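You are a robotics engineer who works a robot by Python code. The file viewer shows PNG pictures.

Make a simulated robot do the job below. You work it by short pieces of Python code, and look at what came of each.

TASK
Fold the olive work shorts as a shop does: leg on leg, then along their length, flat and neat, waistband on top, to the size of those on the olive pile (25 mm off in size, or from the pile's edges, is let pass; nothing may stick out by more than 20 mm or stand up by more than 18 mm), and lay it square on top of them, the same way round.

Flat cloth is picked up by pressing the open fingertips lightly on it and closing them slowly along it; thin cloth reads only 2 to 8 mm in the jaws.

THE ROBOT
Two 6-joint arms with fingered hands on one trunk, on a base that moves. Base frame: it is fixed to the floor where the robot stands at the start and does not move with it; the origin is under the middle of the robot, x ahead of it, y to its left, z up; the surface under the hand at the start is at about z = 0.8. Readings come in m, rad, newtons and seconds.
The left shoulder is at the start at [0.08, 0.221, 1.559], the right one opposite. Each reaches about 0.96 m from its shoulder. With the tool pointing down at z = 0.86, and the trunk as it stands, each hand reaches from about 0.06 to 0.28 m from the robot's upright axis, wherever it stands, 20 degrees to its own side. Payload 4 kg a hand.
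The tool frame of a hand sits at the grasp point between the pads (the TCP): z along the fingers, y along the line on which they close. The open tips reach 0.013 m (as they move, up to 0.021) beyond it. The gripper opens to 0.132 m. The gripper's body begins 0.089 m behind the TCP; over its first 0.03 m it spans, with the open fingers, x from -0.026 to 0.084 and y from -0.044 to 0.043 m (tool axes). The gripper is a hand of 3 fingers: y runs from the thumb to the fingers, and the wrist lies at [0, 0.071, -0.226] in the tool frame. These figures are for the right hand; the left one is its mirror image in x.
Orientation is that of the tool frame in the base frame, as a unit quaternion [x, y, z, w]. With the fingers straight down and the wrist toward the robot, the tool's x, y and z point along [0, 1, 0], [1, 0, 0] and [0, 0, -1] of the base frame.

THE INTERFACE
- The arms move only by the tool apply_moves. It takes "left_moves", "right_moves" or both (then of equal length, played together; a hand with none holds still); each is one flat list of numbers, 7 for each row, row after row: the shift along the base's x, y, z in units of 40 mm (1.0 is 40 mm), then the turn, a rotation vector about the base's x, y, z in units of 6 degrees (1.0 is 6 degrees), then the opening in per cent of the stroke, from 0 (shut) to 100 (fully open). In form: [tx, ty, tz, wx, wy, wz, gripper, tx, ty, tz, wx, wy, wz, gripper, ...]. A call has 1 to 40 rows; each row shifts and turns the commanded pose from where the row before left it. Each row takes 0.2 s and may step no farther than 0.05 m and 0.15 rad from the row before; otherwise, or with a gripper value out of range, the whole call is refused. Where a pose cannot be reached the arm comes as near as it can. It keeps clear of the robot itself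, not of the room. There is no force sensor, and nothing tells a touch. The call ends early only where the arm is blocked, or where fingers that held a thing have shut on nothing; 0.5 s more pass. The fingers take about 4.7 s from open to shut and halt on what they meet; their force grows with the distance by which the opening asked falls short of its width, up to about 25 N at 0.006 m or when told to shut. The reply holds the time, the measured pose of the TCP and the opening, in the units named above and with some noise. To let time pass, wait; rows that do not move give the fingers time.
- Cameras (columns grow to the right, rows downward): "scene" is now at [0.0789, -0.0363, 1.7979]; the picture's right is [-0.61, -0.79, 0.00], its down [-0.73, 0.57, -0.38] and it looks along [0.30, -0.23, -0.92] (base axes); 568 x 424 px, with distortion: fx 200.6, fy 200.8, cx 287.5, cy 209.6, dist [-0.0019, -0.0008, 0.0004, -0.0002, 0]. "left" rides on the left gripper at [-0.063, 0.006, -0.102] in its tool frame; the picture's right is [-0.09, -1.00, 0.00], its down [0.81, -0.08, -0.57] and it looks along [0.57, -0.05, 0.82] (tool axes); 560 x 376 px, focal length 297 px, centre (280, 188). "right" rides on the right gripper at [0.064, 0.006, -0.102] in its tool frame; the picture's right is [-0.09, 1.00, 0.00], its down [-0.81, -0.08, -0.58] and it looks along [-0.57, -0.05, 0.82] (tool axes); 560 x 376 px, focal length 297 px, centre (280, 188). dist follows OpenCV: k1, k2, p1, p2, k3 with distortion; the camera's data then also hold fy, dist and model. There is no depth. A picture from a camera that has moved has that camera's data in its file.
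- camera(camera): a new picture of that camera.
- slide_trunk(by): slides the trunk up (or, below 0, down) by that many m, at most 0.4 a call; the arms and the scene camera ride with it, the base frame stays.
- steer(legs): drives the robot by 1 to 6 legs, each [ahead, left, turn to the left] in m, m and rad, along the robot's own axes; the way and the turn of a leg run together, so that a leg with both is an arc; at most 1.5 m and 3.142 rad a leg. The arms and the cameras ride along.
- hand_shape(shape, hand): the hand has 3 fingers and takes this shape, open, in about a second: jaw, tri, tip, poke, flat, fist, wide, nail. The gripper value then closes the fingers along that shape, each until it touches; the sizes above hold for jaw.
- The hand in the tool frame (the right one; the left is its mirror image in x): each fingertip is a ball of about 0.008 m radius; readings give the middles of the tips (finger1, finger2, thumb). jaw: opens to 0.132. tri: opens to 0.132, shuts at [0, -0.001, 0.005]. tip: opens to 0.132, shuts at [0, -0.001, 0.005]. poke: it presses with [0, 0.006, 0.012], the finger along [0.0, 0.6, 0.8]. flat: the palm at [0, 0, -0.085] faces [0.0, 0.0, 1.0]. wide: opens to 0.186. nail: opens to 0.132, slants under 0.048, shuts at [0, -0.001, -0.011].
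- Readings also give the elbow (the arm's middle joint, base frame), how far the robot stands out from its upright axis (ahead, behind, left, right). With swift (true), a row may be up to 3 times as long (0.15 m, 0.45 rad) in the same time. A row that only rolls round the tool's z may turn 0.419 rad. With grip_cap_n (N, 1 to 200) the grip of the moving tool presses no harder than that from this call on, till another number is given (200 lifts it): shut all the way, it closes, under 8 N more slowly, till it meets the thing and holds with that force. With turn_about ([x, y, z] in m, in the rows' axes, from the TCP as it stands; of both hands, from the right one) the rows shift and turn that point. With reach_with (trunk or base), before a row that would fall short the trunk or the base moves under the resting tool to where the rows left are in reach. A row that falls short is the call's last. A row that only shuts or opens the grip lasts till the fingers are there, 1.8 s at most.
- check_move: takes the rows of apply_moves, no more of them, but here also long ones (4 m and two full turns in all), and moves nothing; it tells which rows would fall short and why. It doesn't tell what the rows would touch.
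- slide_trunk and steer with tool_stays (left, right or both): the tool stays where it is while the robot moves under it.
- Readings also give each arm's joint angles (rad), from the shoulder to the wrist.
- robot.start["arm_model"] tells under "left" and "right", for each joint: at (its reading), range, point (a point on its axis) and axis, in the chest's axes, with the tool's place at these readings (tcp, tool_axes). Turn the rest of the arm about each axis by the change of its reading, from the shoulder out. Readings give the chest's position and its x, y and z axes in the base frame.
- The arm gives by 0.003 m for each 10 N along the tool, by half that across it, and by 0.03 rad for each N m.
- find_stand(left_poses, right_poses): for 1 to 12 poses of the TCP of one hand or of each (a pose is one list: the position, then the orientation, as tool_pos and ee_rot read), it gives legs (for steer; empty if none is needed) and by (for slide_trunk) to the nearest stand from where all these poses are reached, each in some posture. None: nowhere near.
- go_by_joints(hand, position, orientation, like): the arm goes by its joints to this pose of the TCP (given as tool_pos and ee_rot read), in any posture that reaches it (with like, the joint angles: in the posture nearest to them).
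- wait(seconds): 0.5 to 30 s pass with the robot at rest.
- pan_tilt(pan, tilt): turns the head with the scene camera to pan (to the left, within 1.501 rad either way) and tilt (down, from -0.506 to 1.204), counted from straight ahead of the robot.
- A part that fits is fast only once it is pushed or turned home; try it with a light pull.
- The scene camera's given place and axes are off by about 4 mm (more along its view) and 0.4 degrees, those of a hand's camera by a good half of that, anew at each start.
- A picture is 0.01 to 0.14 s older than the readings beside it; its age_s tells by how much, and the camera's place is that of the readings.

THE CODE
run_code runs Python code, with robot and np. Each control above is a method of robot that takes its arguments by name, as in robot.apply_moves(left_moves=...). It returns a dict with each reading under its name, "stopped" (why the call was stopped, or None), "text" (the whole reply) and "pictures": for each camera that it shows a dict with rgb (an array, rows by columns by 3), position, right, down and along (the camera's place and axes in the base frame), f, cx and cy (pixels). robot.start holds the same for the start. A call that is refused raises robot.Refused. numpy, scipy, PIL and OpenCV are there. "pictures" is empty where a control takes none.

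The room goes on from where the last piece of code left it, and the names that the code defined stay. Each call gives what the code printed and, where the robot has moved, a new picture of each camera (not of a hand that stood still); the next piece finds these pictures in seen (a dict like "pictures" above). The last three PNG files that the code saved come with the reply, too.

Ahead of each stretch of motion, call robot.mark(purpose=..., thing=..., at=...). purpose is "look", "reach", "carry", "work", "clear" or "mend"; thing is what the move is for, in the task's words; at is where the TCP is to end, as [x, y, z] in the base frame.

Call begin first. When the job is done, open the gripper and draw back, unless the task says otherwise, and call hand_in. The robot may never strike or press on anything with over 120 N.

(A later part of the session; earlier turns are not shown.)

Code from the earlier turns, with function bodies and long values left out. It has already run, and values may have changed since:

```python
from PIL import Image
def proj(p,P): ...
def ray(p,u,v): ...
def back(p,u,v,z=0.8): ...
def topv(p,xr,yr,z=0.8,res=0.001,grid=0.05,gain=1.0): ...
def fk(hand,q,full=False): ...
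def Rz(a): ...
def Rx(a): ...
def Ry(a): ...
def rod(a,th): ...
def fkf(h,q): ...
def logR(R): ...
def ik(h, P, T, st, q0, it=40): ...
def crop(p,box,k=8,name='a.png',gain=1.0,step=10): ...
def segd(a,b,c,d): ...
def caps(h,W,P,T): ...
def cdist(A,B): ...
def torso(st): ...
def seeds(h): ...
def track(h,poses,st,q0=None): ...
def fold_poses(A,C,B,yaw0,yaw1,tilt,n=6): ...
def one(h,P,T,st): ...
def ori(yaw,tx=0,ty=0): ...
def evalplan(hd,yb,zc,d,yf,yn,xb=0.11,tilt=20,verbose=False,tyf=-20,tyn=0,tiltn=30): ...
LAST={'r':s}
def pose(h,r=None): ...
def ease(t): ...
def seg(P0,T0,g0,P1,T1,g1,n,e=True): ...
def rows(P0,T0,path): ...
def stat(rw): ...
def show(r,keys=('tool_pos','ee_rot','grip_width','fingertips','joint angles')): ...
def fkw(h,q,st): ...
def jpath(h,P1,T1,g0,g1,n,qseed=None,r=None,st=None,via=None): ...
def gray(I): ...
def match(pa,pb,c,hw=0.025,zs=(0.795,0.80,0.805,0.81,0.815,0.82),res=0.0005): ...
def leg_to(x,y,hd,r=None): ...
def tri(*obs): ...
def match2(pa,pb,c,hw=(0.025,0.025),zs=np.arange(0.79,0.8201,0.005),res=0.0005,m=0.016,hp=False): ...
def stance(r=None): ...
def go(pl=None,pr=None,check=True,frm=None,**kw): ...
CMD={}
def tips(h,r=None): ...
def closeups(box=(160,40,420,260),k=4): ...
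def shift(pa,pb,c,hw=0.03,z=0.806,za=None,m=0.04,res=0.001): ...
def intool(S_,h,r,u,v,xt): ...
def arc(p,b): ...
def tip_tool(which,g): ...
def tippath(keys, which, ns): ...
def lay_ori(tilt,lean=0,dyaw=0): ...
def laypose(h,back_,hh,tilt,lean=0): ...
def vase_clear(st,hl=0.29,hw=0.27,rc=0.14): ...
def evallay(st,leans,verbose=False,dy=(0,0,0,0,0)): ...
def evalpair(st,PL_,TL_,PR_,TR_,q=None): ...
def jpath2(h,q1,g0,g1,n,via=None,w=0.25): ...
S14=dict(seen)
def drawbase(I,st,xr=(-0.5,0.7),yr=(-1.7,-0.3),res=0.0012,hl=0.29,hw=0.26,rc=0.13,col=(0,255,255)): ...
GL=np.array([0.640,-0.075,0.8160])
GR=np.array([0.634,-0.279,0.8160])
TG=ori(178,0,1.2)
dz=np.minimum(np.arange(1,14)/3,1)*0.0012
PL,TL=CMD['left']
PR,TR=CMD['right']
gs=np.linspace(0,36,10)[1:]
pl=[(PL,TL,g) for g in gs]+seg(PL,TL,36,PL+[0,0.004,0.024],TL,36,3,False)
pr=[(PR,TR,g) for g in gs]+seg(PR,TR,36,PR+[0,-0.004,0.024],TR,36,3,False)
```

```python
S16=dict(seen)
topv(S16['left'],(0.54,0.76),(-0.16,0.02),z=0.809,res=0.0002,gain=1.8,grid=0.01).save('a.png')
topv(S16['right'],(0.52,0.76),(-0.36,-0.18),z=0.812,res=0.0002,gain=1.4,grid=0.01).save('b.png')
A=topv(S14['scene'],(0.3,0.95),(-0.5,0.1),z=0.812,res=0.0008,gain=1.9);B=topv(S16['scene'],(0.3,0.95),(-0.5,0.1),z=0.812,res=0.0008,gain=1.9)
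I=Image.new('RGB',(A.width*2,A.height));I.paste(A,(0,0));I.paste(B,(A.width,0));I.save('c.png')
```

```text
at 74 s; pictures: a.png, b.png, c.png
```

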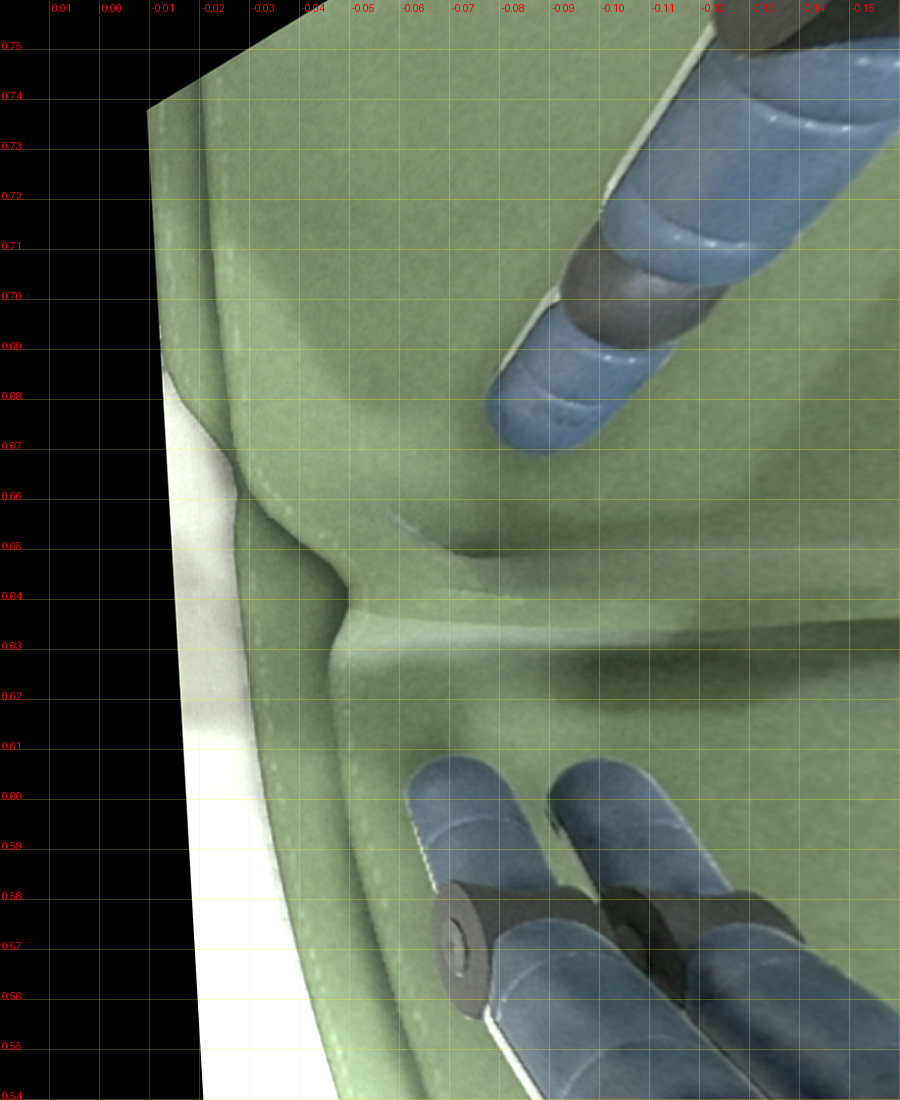

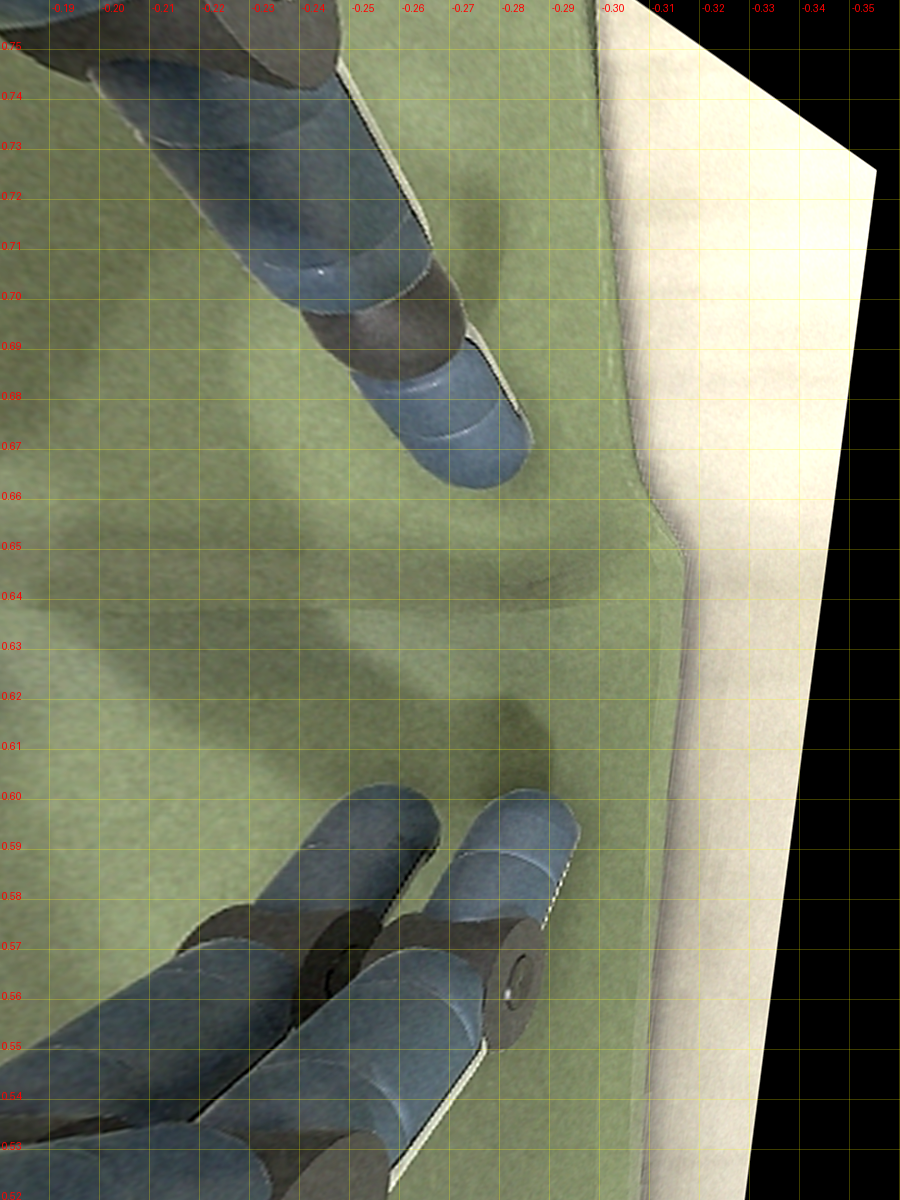

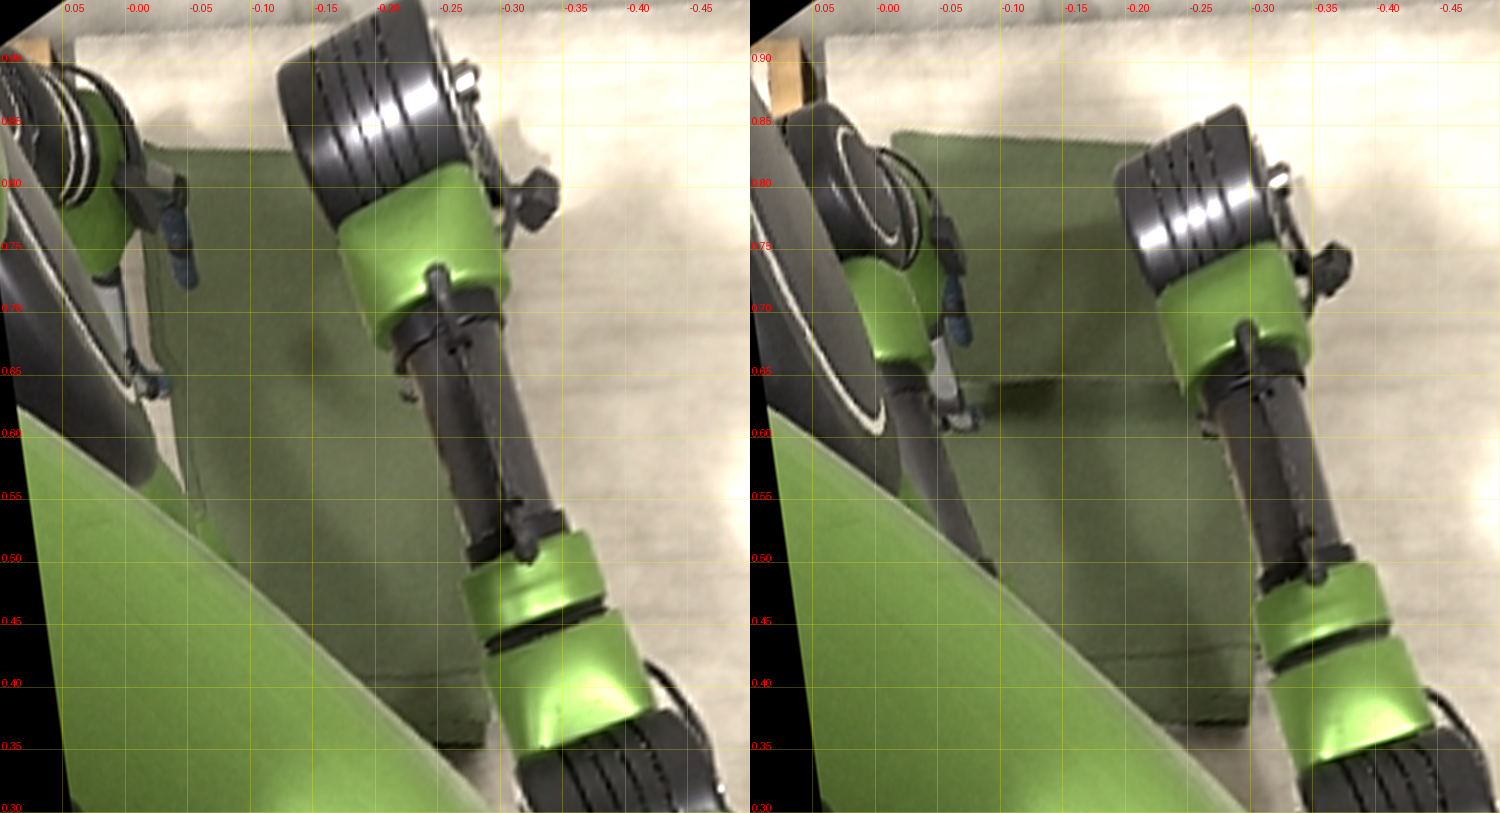

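```python
def ori2(yaw,roll,pitch):
    # roll>0: the +y side lower; pitch>0: the thumb (+x side) lower
    return Rz(np.radians(yaw-180))@Ry(np.radians(pitch))@Rx(-np.radians(roll))@ori(180)
def tipsof(P,T,g):
    hf=(g/100*0.132+0.017)/2
    return np.round([P+T@[0.012,hf,0.005],P+T@[-0.012,hf,0.005],P+T@[0,-hf,0.0037]],4).tolist()
st=stance()
for yaw in(182,186,190,192):
    for roll in(0,6):
        q,e,W,mg=ik('left',[0.641,-0.041,0.812],ori2(yaw,roll,0.3),st,LAST['r']['left_joint angles'],80); print(yaw,roll,np.round(q,2),round(e,4))
print(tipsof(np.array([0.641,-0.0415,0.8178]),ori2(190,6,0.3),34))
print(tipsof(np.array([0.639,-0.297,0.8185]),ori2(182,0,1.4),34))
```

```text
182 0 [ 1.14 -0.27  0.    2.19  0.22 -1.26  2.81] 0.0
182 6 [ 1.22 -0.25  0.    2.17  0.35 -1.31  2.78] 0.0001
186 0 [ 1.13 -0.28  0.    2.19  0.17 -1.24  2.89] 0.0
186 6 [ 1.21 -0.26  0.    2.17  0.3  -1.28  2.86] 0.0
190 0 [ 1.11 -0.28  0.    2.2   0.11 -1.23  2.98] 0.0
190 6 [ 1.19 -0.27  0.    2.18  0.25 -1.26  2.94] 0.0
192 0 [ 1.1  -0.28  0.    2.2   0.08 -1.23  3.  ] 0.0058
192 6 [ 1.19 -0.27  0.    2.18  0.22 -1.25  2.98] 0.0
[[0.6127, -0.0591, 0.8142], [0.6085, -0.0356, 0.8117], [0.6715, -0.0365, 0.814]]
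[[0.6084, -0.3101, 0.8143], [0.6075, -0.2861, 0.8143], [0.6698, -0.2959, 0.814]]
at 74 s; pictures: none, as the robot has not moved
```

```python
GL=np.array([0.641,-0.0415,0.8120]); GR=np.array([0.639,-0.297,0.8125])
def TLg(g): return ori2(190,6,0.5*62/(g*1.32+17))
def TRg(g): return ori2(182,0,np.degrees(np.arcsin(1.7/(g*1.32+17))))
PL,TL=CMD['left']; PR,TR=CMD['right']
gs=np.linspace(34,19,6)[1:]
pl=seg(PL,TL,36,GL+[0,0,0.021],TLg(34),34,5)+seg(GL+[0,0,0.021],TLg(34),34,GL,TLg(34),34,5,False)+[(GL,TLg(34),34)]*2+[(GL,TLg(g),g) for g in gs]
pr=seg(PR,TR,36,GR+[0,0,0.021],TRg(34),34,5)+seg(GR+[0,0,0.021],TRg(34),34,GR,TRg(34),34,5,False)+[(GR,TRg(34),34)]*2+[(GR,TRg(g),g) for g in gs]
robot.mark(purpose='mend',thing='olive work shorts (pinch both legs at the cross-fold line)',at=GR.tolist())
r=go(pl,pr,frm=dict(CMD)); print(tips('left'),tips('right'))
closeups((140,0,440,280),4)
```

```text
left (17, np.float64(0.0077), np.float64(0.061))
right (17, np.float64(0.0042), np.float64(0.018))
stopped None clock 78.5 base [0.0991, -0.248, -0.772] chest [0.1083, -0.2457, 1.3311]
left [0.6395, -0.0431, 0.8157] [0.765, -0.643, 0.037, 0.033] 0.0259 [[-0.0129, 0.0186, 0.005], [0.0126, 0.0186, 0.004], [-0.0004, -0.0209, 0.0043]] [1.194, -0.262, 0.0, 2.194, 0.246, -1.267, 2.937]
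right [0.6373, -0.2986, 0.8162] [0.719, -0.695, -0.014, 0.013] 0.0264 [[0.012, 0.0204, 0.0056], [-0.0125, 0.0192, 0.0037], [-0.001, -0.0209, 0.0027]] [-1.047, 0.604, 0.0, 1.087, -0.169, -1.045, -2.864]
[[0.619, -0.0341, 0.8095], [0.6234, -0.059, 0.813], [0.6601, -0.0395, 0.8113]] [[0.6171, -0.3113, 0.8114], [0.6176, -0.2868, 0.8133], [0.658, -0.2969, 0.8127]]
at 79 s; pictures: scene, right, left, a.png, b.png
```

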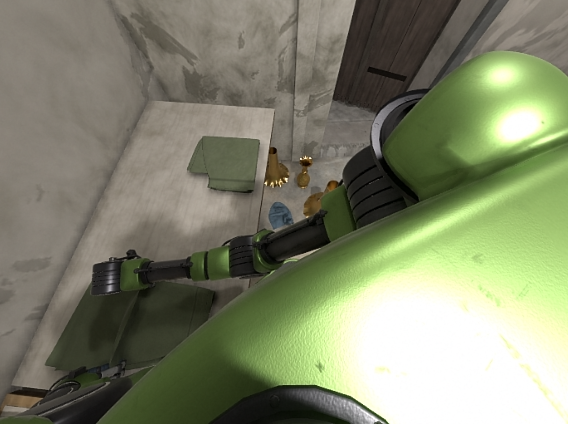

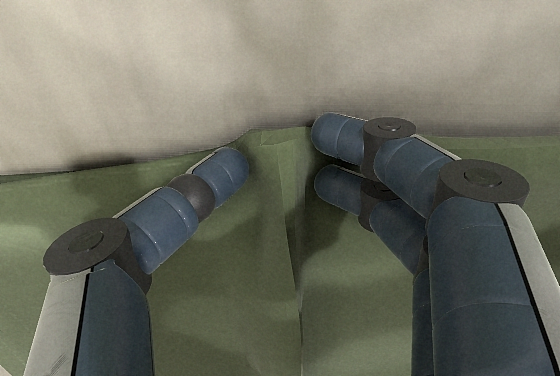

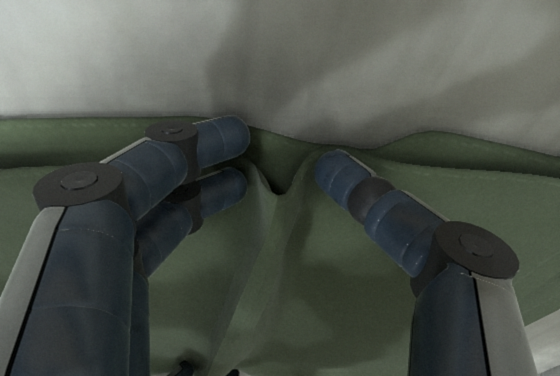

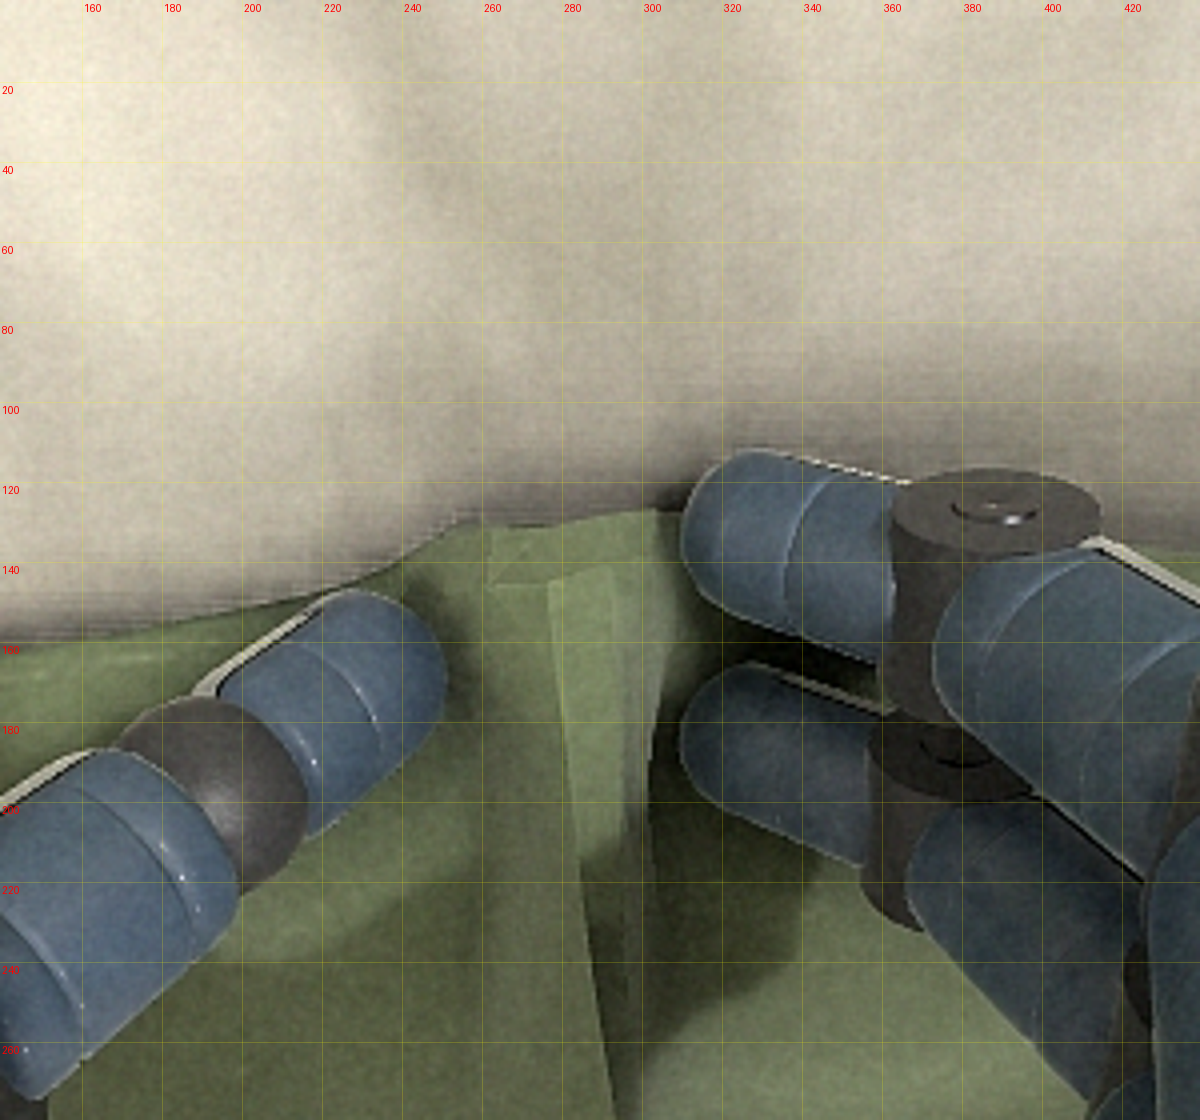

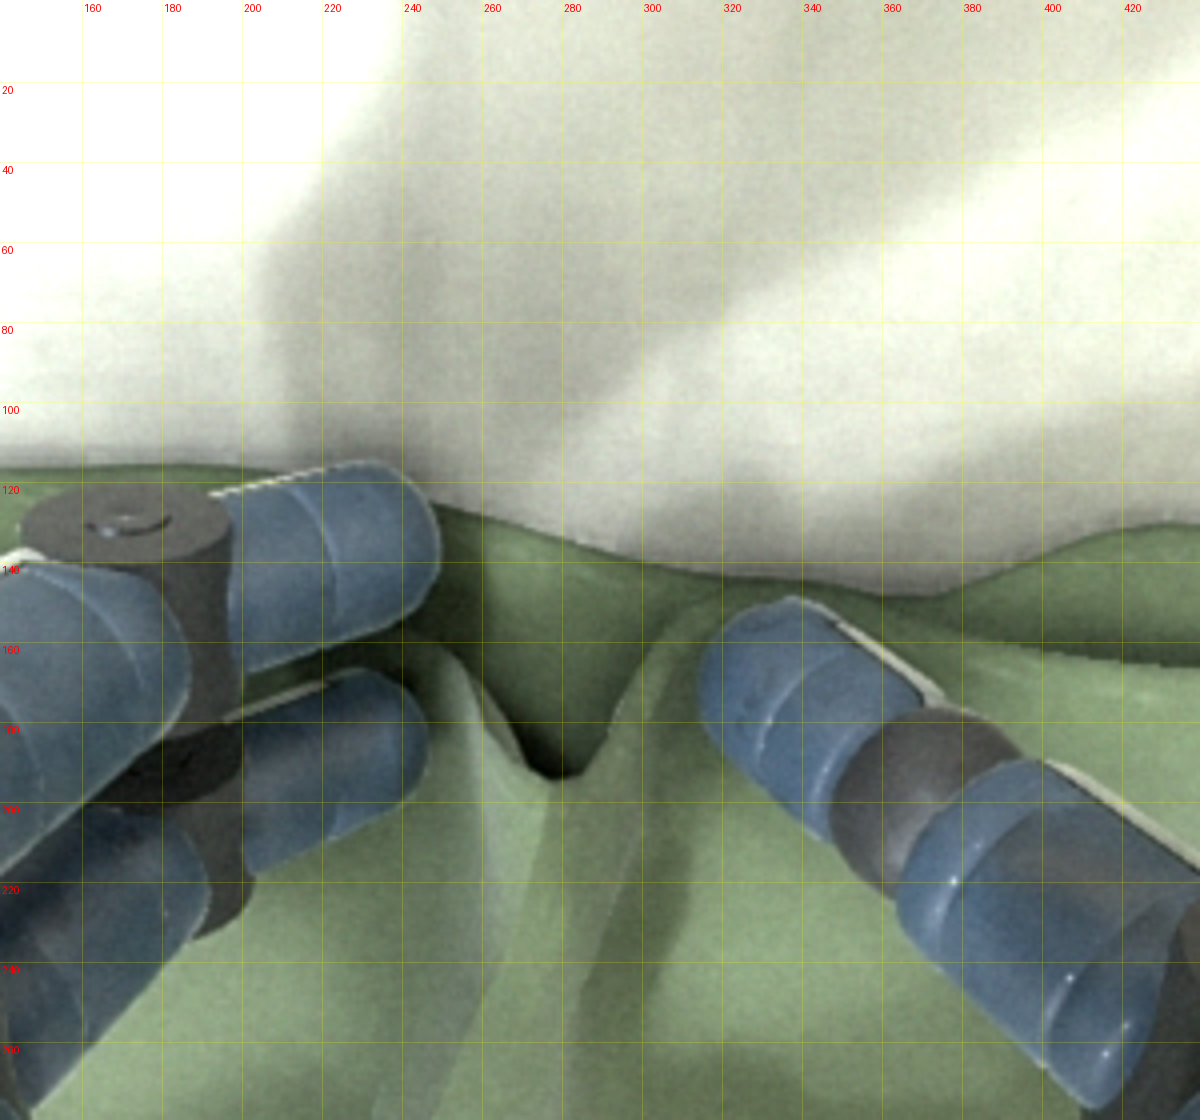

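```python
S17=dict(seen)
A=topv(S16['left'],(0.56,0.74),(-0.09,0.01),z=0.806,res=0.0002,gain=1.8,grid=0.01);B=topv(S17['left'],(0.56,0.74),(-0.09,0.01),z=0.806,res=0.0002,gain=2.0,grid=0.01)
I=Image.new('RGB',(A.width*2,A.height));I.paste(A,(0,0));I.paste(B,(A.width,0));I.save('a.png')
A=topv(S16['right'],(0.56,0.74),(-0.35,-0.25),z=0.808,res=0.0002,gain=1.4,grid=0.01);B=topv(S17['right'],(0.56,0.74),(-0.35,-0.25),z=0.808,res=0.0002,gain=1.4,grid=0.01)
I=Image.new('RGB',(A.width*2,A.height));I.paste(A,(0,0));I.paste(B,(A.width,0));I.save('b.png')
A=topv(S16['scene'],(0.3,0.95),(-0.5,0.1),z=0.812,res=0.0008,gain=1.9);B=topv(S17['scene'],(0.3,0.95),(-0.5,0.1),z=0.812,res=0.0008,gain=1.9)
I=Image.new('RGB',(A.width*2,A.height));I.paste(A,(0,0));I.paste(B,(A.width,0));I.save('c.png')
print(S17['left']['position'],S17['right']['position'])
```

```text
[0.621  0.0282 0.9111] [ 0.6376 -0.3623  0.9197]
at 79 s; pictures: a.png, b.png, c.png
```

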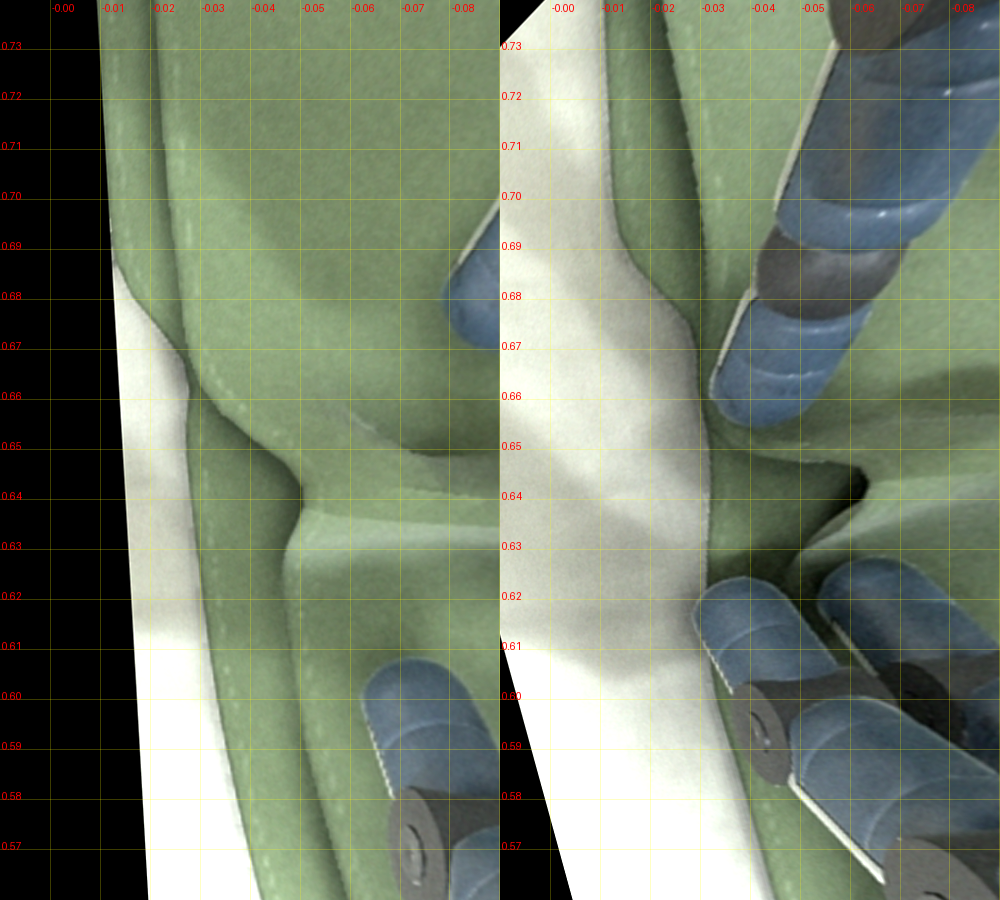

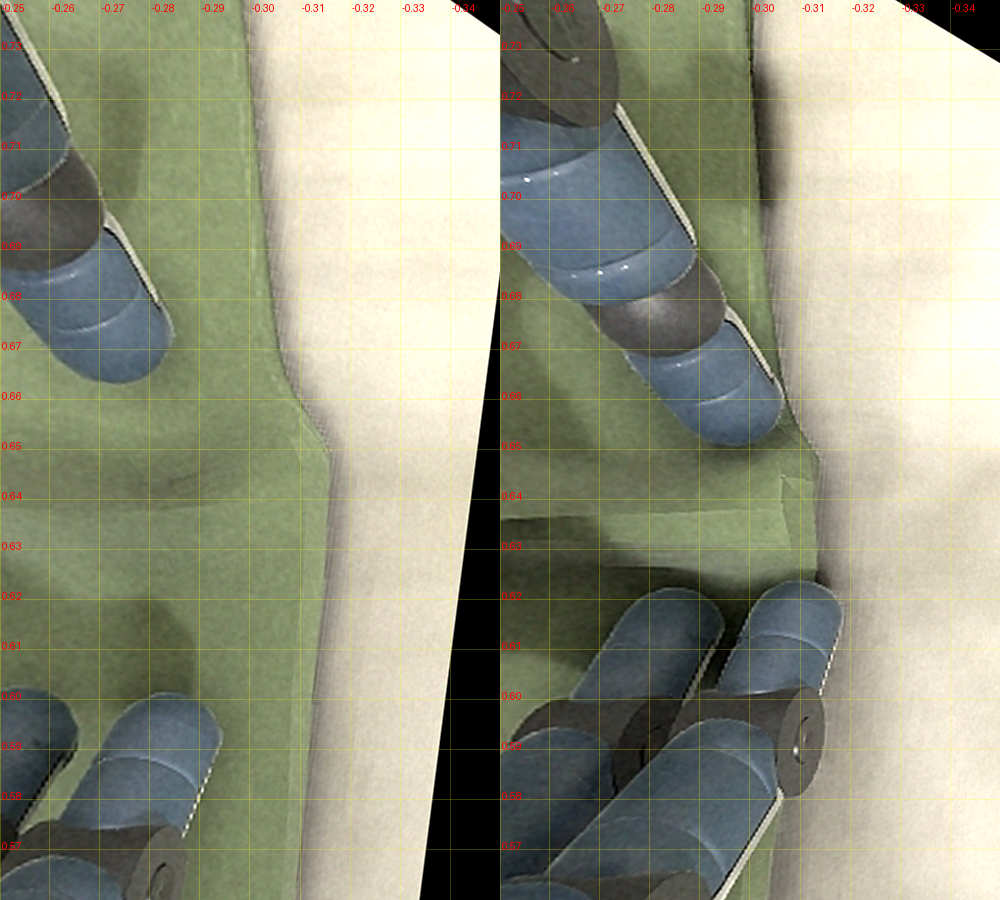

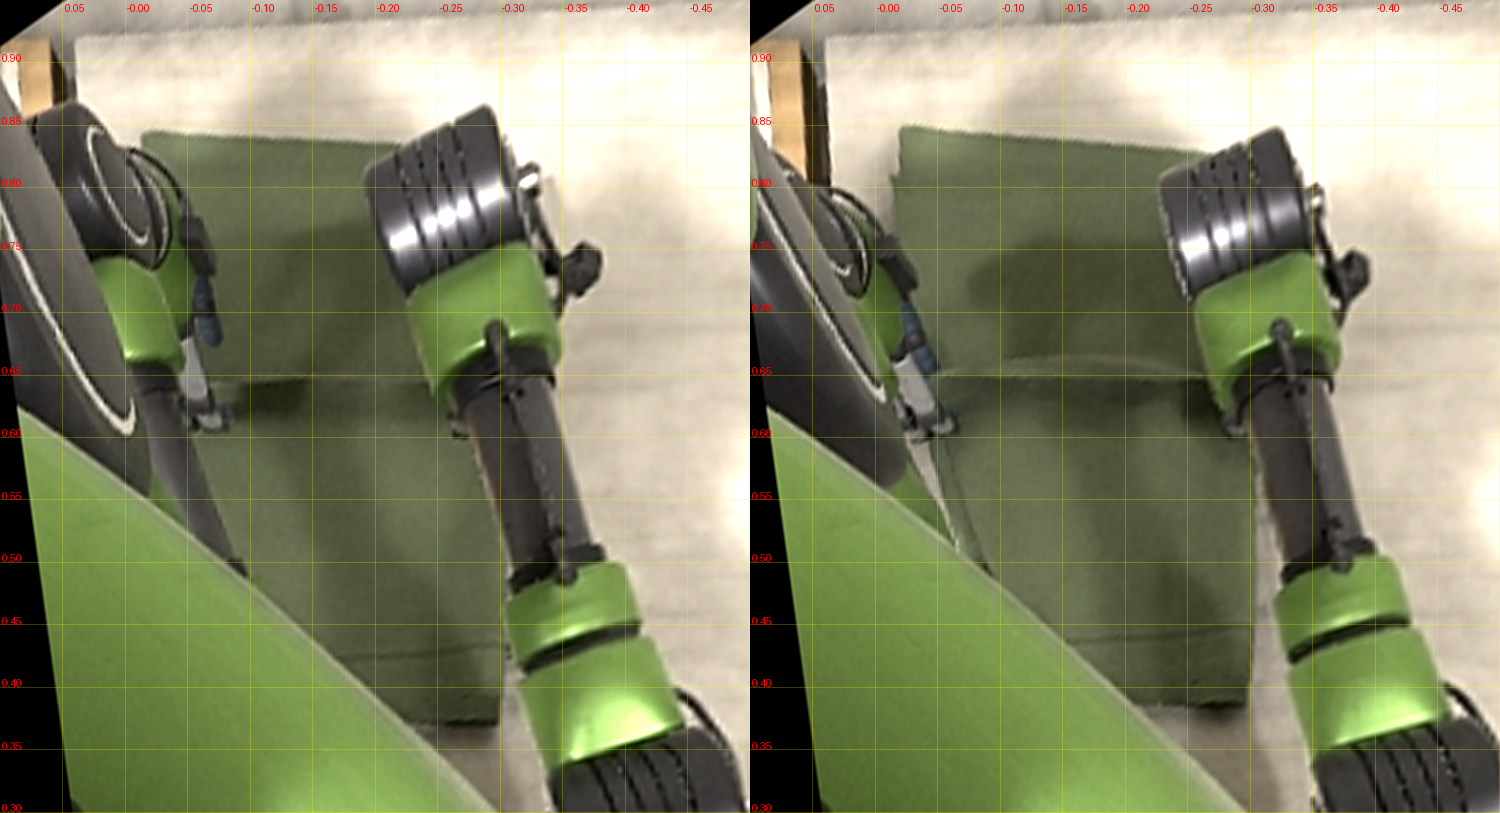

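```python
gs=np.linspace(19,40,8)[1:]
H2=np.array([0.648,-0.024,0.836]); TH2=ori2(185,-3,1.4)
pl=[(GL,TLg(g),g) for g in gs]+seg(GL,TLg(40),40,GL+[0,0.001,0.02],TLg(40),40,3,False)+seg(GL+[0,0.001,0.02],TLg(40),40,H2,TH2,46,4)
robot.mark(purpose='mend',thing='olive work shorts (pinch the lower leg at the cross-fold line)',at=H2.tolist())
r=go(pl,None,frm=dict(CMD)); print(tips('left'))
c=robot.camera(camera='left')['pictures']['left']; S18={'left':c}
topv(c,(0.56,0.74),(-0.11,0.02),z=0.806,res=0.00018,gain=2.0,grid=0.01).save('a.png'); print(c['position'])
```

```text
left (14, np.float64(0.0067), np.float64(0.056))
stopped None clock 82.5 base [0.099, -0.248, -0.772] chest [0.1089, -0.2454, 1.331]
left [0.6463, -0.0257, 0.8377] [0.737, -0.676, -0.026, -0.011] 0.0605 [[-0.0122, 0.0382, 0.0052], [0.0123, 0.0383, 0.0052], [0.0007, -0.0389, 0.0039]] [1.14, -0.216, 0.0, 2.231, 0.14, -1.339, 2.857]
right [0.6377, -0.2985, 0.817] [0.719, -0.695, -0.013, 0.014] 0.0259 [[0.012, 0.0204, 0.0056], [-0.0125, 0.0209, 0.0052], [0.0006, -0.0218, 0.004]] [-1.047, 0.604, 0.0, 1.093, -0.169, -1.047, -2.866]
[[0.6071, -0.0166, 0.8339], [0.6091, -0.041, 0.8326], [0.685, -0.0228, 0.833]]
[0.6367 0.0317 0.9424]
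at 82 s; pictures: scene, left, a.png
```

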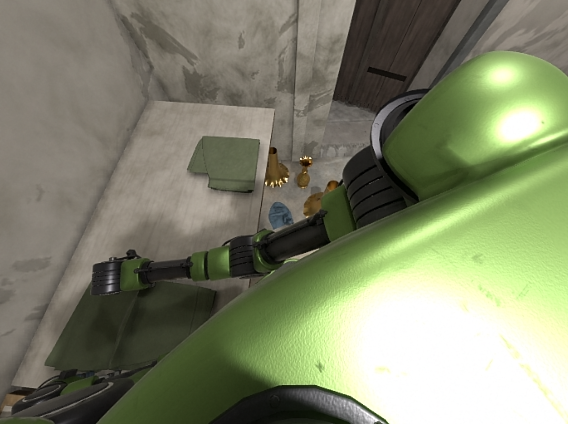

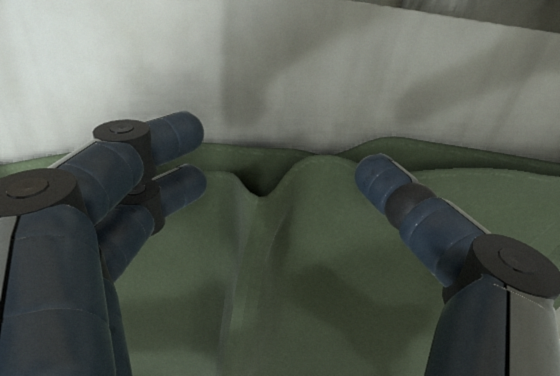

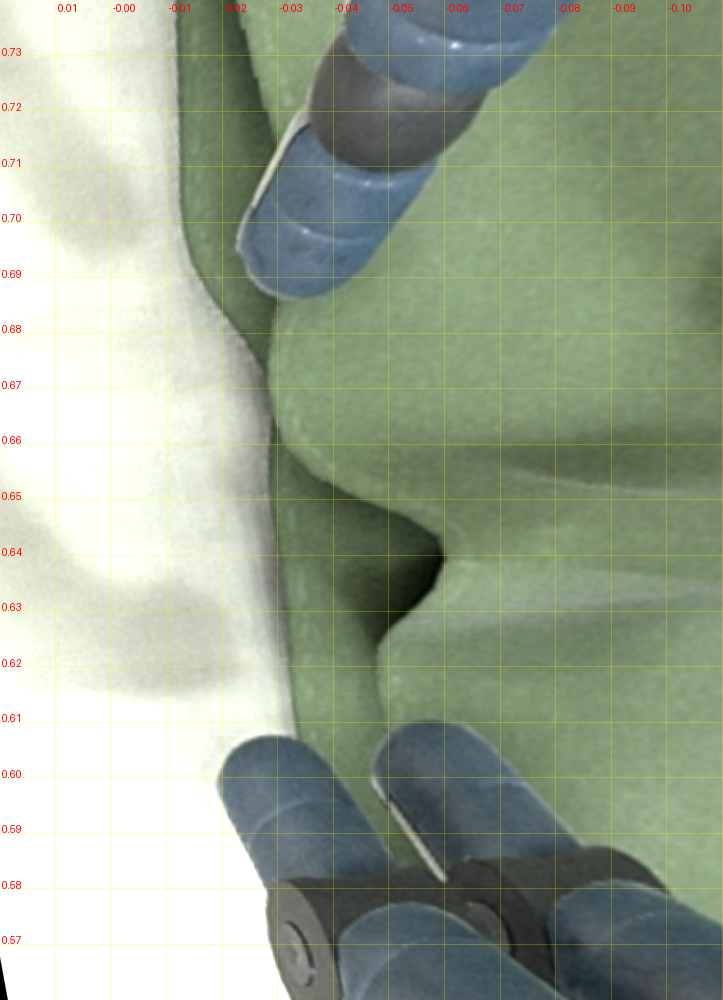

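```python
GL=np.array([0.6545,-0.0213,0.8105])
def TLg(g): return ori2(183.6,-3,np.degrees(np.arcsin(1.9/(g*1.32+17))))
print(tipsof(GL+[0,0,0.0045],TLg(51),51))
PL,TL=CMD['left']
gs=np.linspace(51,32,8)[1:]
pl=seg(PL,TL,46,GL+[0,0,0.02],TLg(51),51,2,False)+seg(GL+[0,0,0.02],TLg(51),51,GL,TLg(51),51,5,False)+[(GL,TLg(51),51)]*2+[(GL,TLg(g),g) for g in gs]
robot.mark(purpose='mend',thing='olive work shorts (raise the lower leg at the cross-fold line)',at=GL.tolist())
r=go(pl,None,frm=dict(CMD)); print(tips('left'))
c=robot.camera(camera='left')['pictures']['left']; S19={'left':c}
topv(c,(0.56,0.74),(-0.11,0.02),z=0.806,res=0.00018,gain=2.0,grid=0.01).save('a.png'); print(c['position'])
crop(c,(140,60,440,300),4,'b.png',2.2,20)
```

```text
[[0.613, -0.0357, 0.8103], [0.6116, -0.0117, 0.8116], [0.6965, -0.0185, 0.8104]]
left (16, np.float64(0.0045), np.float64(0.012))
stopped None clock 86.3 base [0.099, -0.248, -0.772] chest [0.1074, -0.2458, 1.331]
left [0.6527, -0.0231, 0.8155] [0.727, -0.686, -0.026, -0.008] 0.042 [[-0.0124, 0.0281, 0.0054], [0.0117, 0.0296, 0.0057], [0.0006, -0.03, 0.0041]] [1.147, -0.209, 0.0, 2.155, 0.164, -1.281, 2.817]
right [0.6373, -0.2985, 0.8169] [0.719, -0.695, -0.013, 0.013] 0.0259 [[0.012, 0.0204, 0.0056], [-0.0117, 0.0206, 0.0052], [0.0006, -0.0218, 0.004]] [-1.047, 0.606, 0.0, 1.089, -0.169, -1.044, -2.864]
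[[0.6238, -0.0121, 0.8114], [0.6237, -0.0362, 0.8099], [0.6826, -0.0217, 0.8107]]
[0.6451 0.0347 0.9201]
at 86 s; pictures: scene, left, a.png, b.png
```

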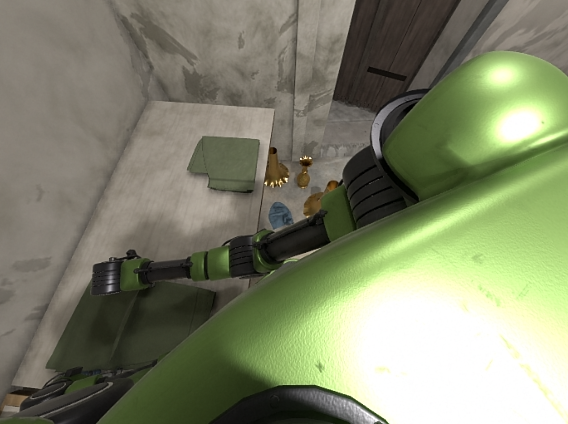

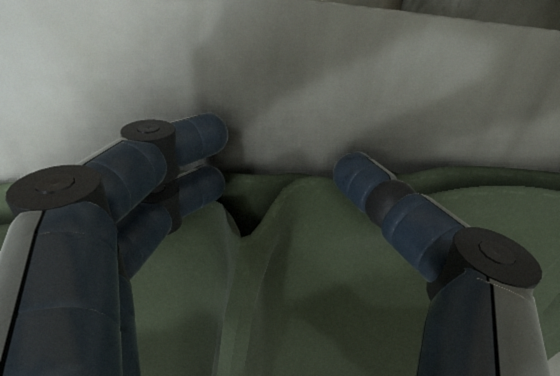

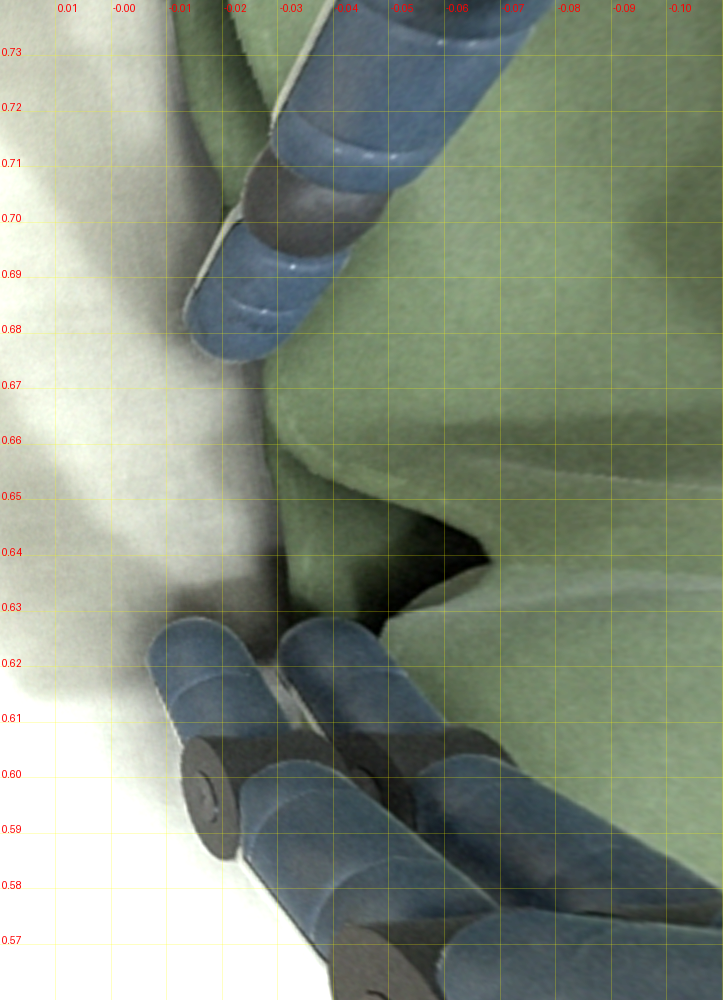

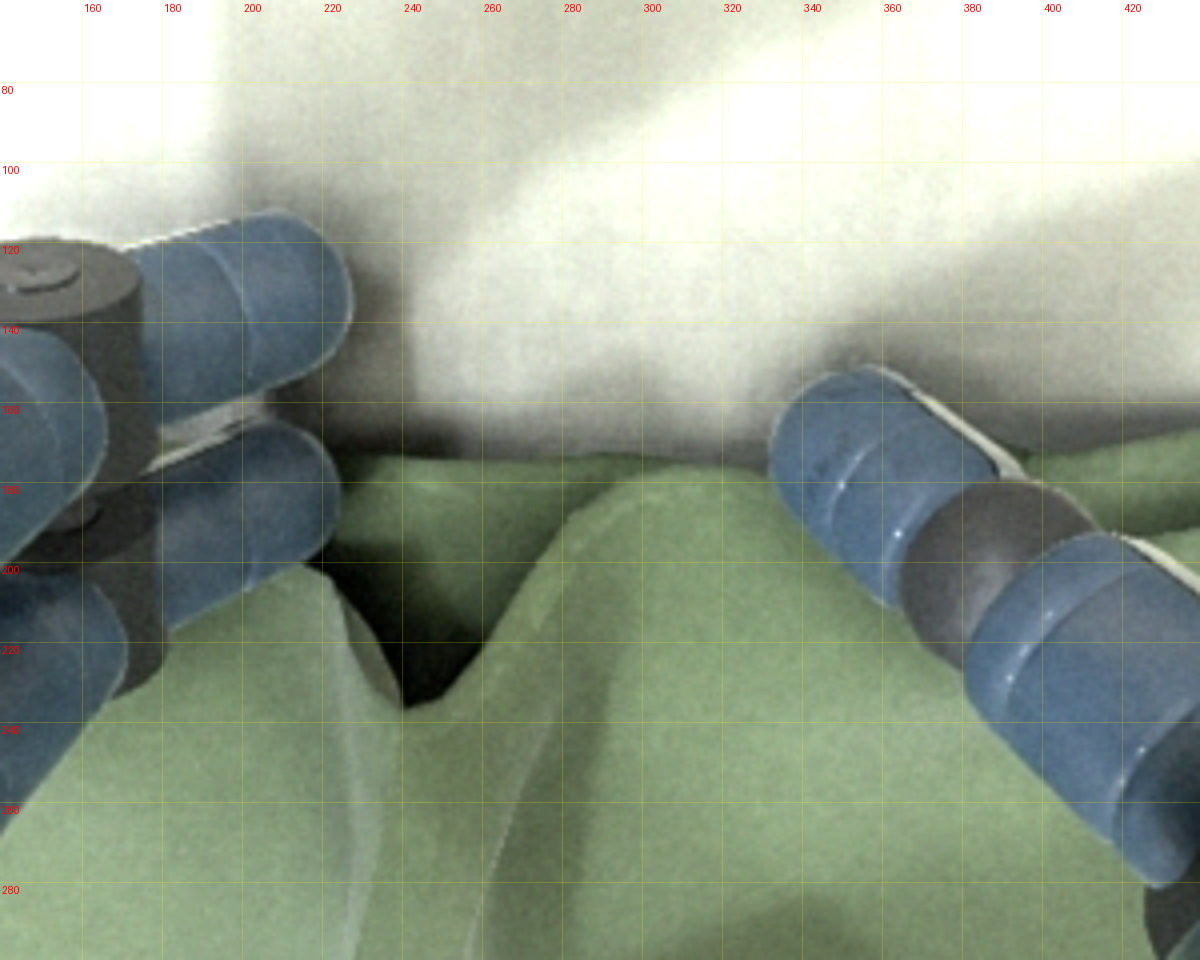

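```python
S19=dict(seen); S19['right']=robot.camera(camera='right')['pictures']['right']
A=topv(S17['scene'],(0.3,0.95),(-0.5,0.1),z=0.812,res=0.0008,gain=2.2);B=topv(S19['scene'],(0.3,0.95),(-0.5,0.1),z=0.812,res=0.0008,gain=2.2)
I=Image.new('RGB',(A.width*2,A.height));I.paste(A,(0,0));I.paste(B,(A.width,0));I.save('a.png')
crop(S19['right'],(0,0,560,376),2,'b.png',1.5,40)
topv(S19['left'],(0.45,0.87),(-0.2,0.05),z=0.806,res=0.0004,gain=2.2,grid=0.02).save('c.png')
```

```text
at 86 s; pictures: a.png, b.png, c.png
```

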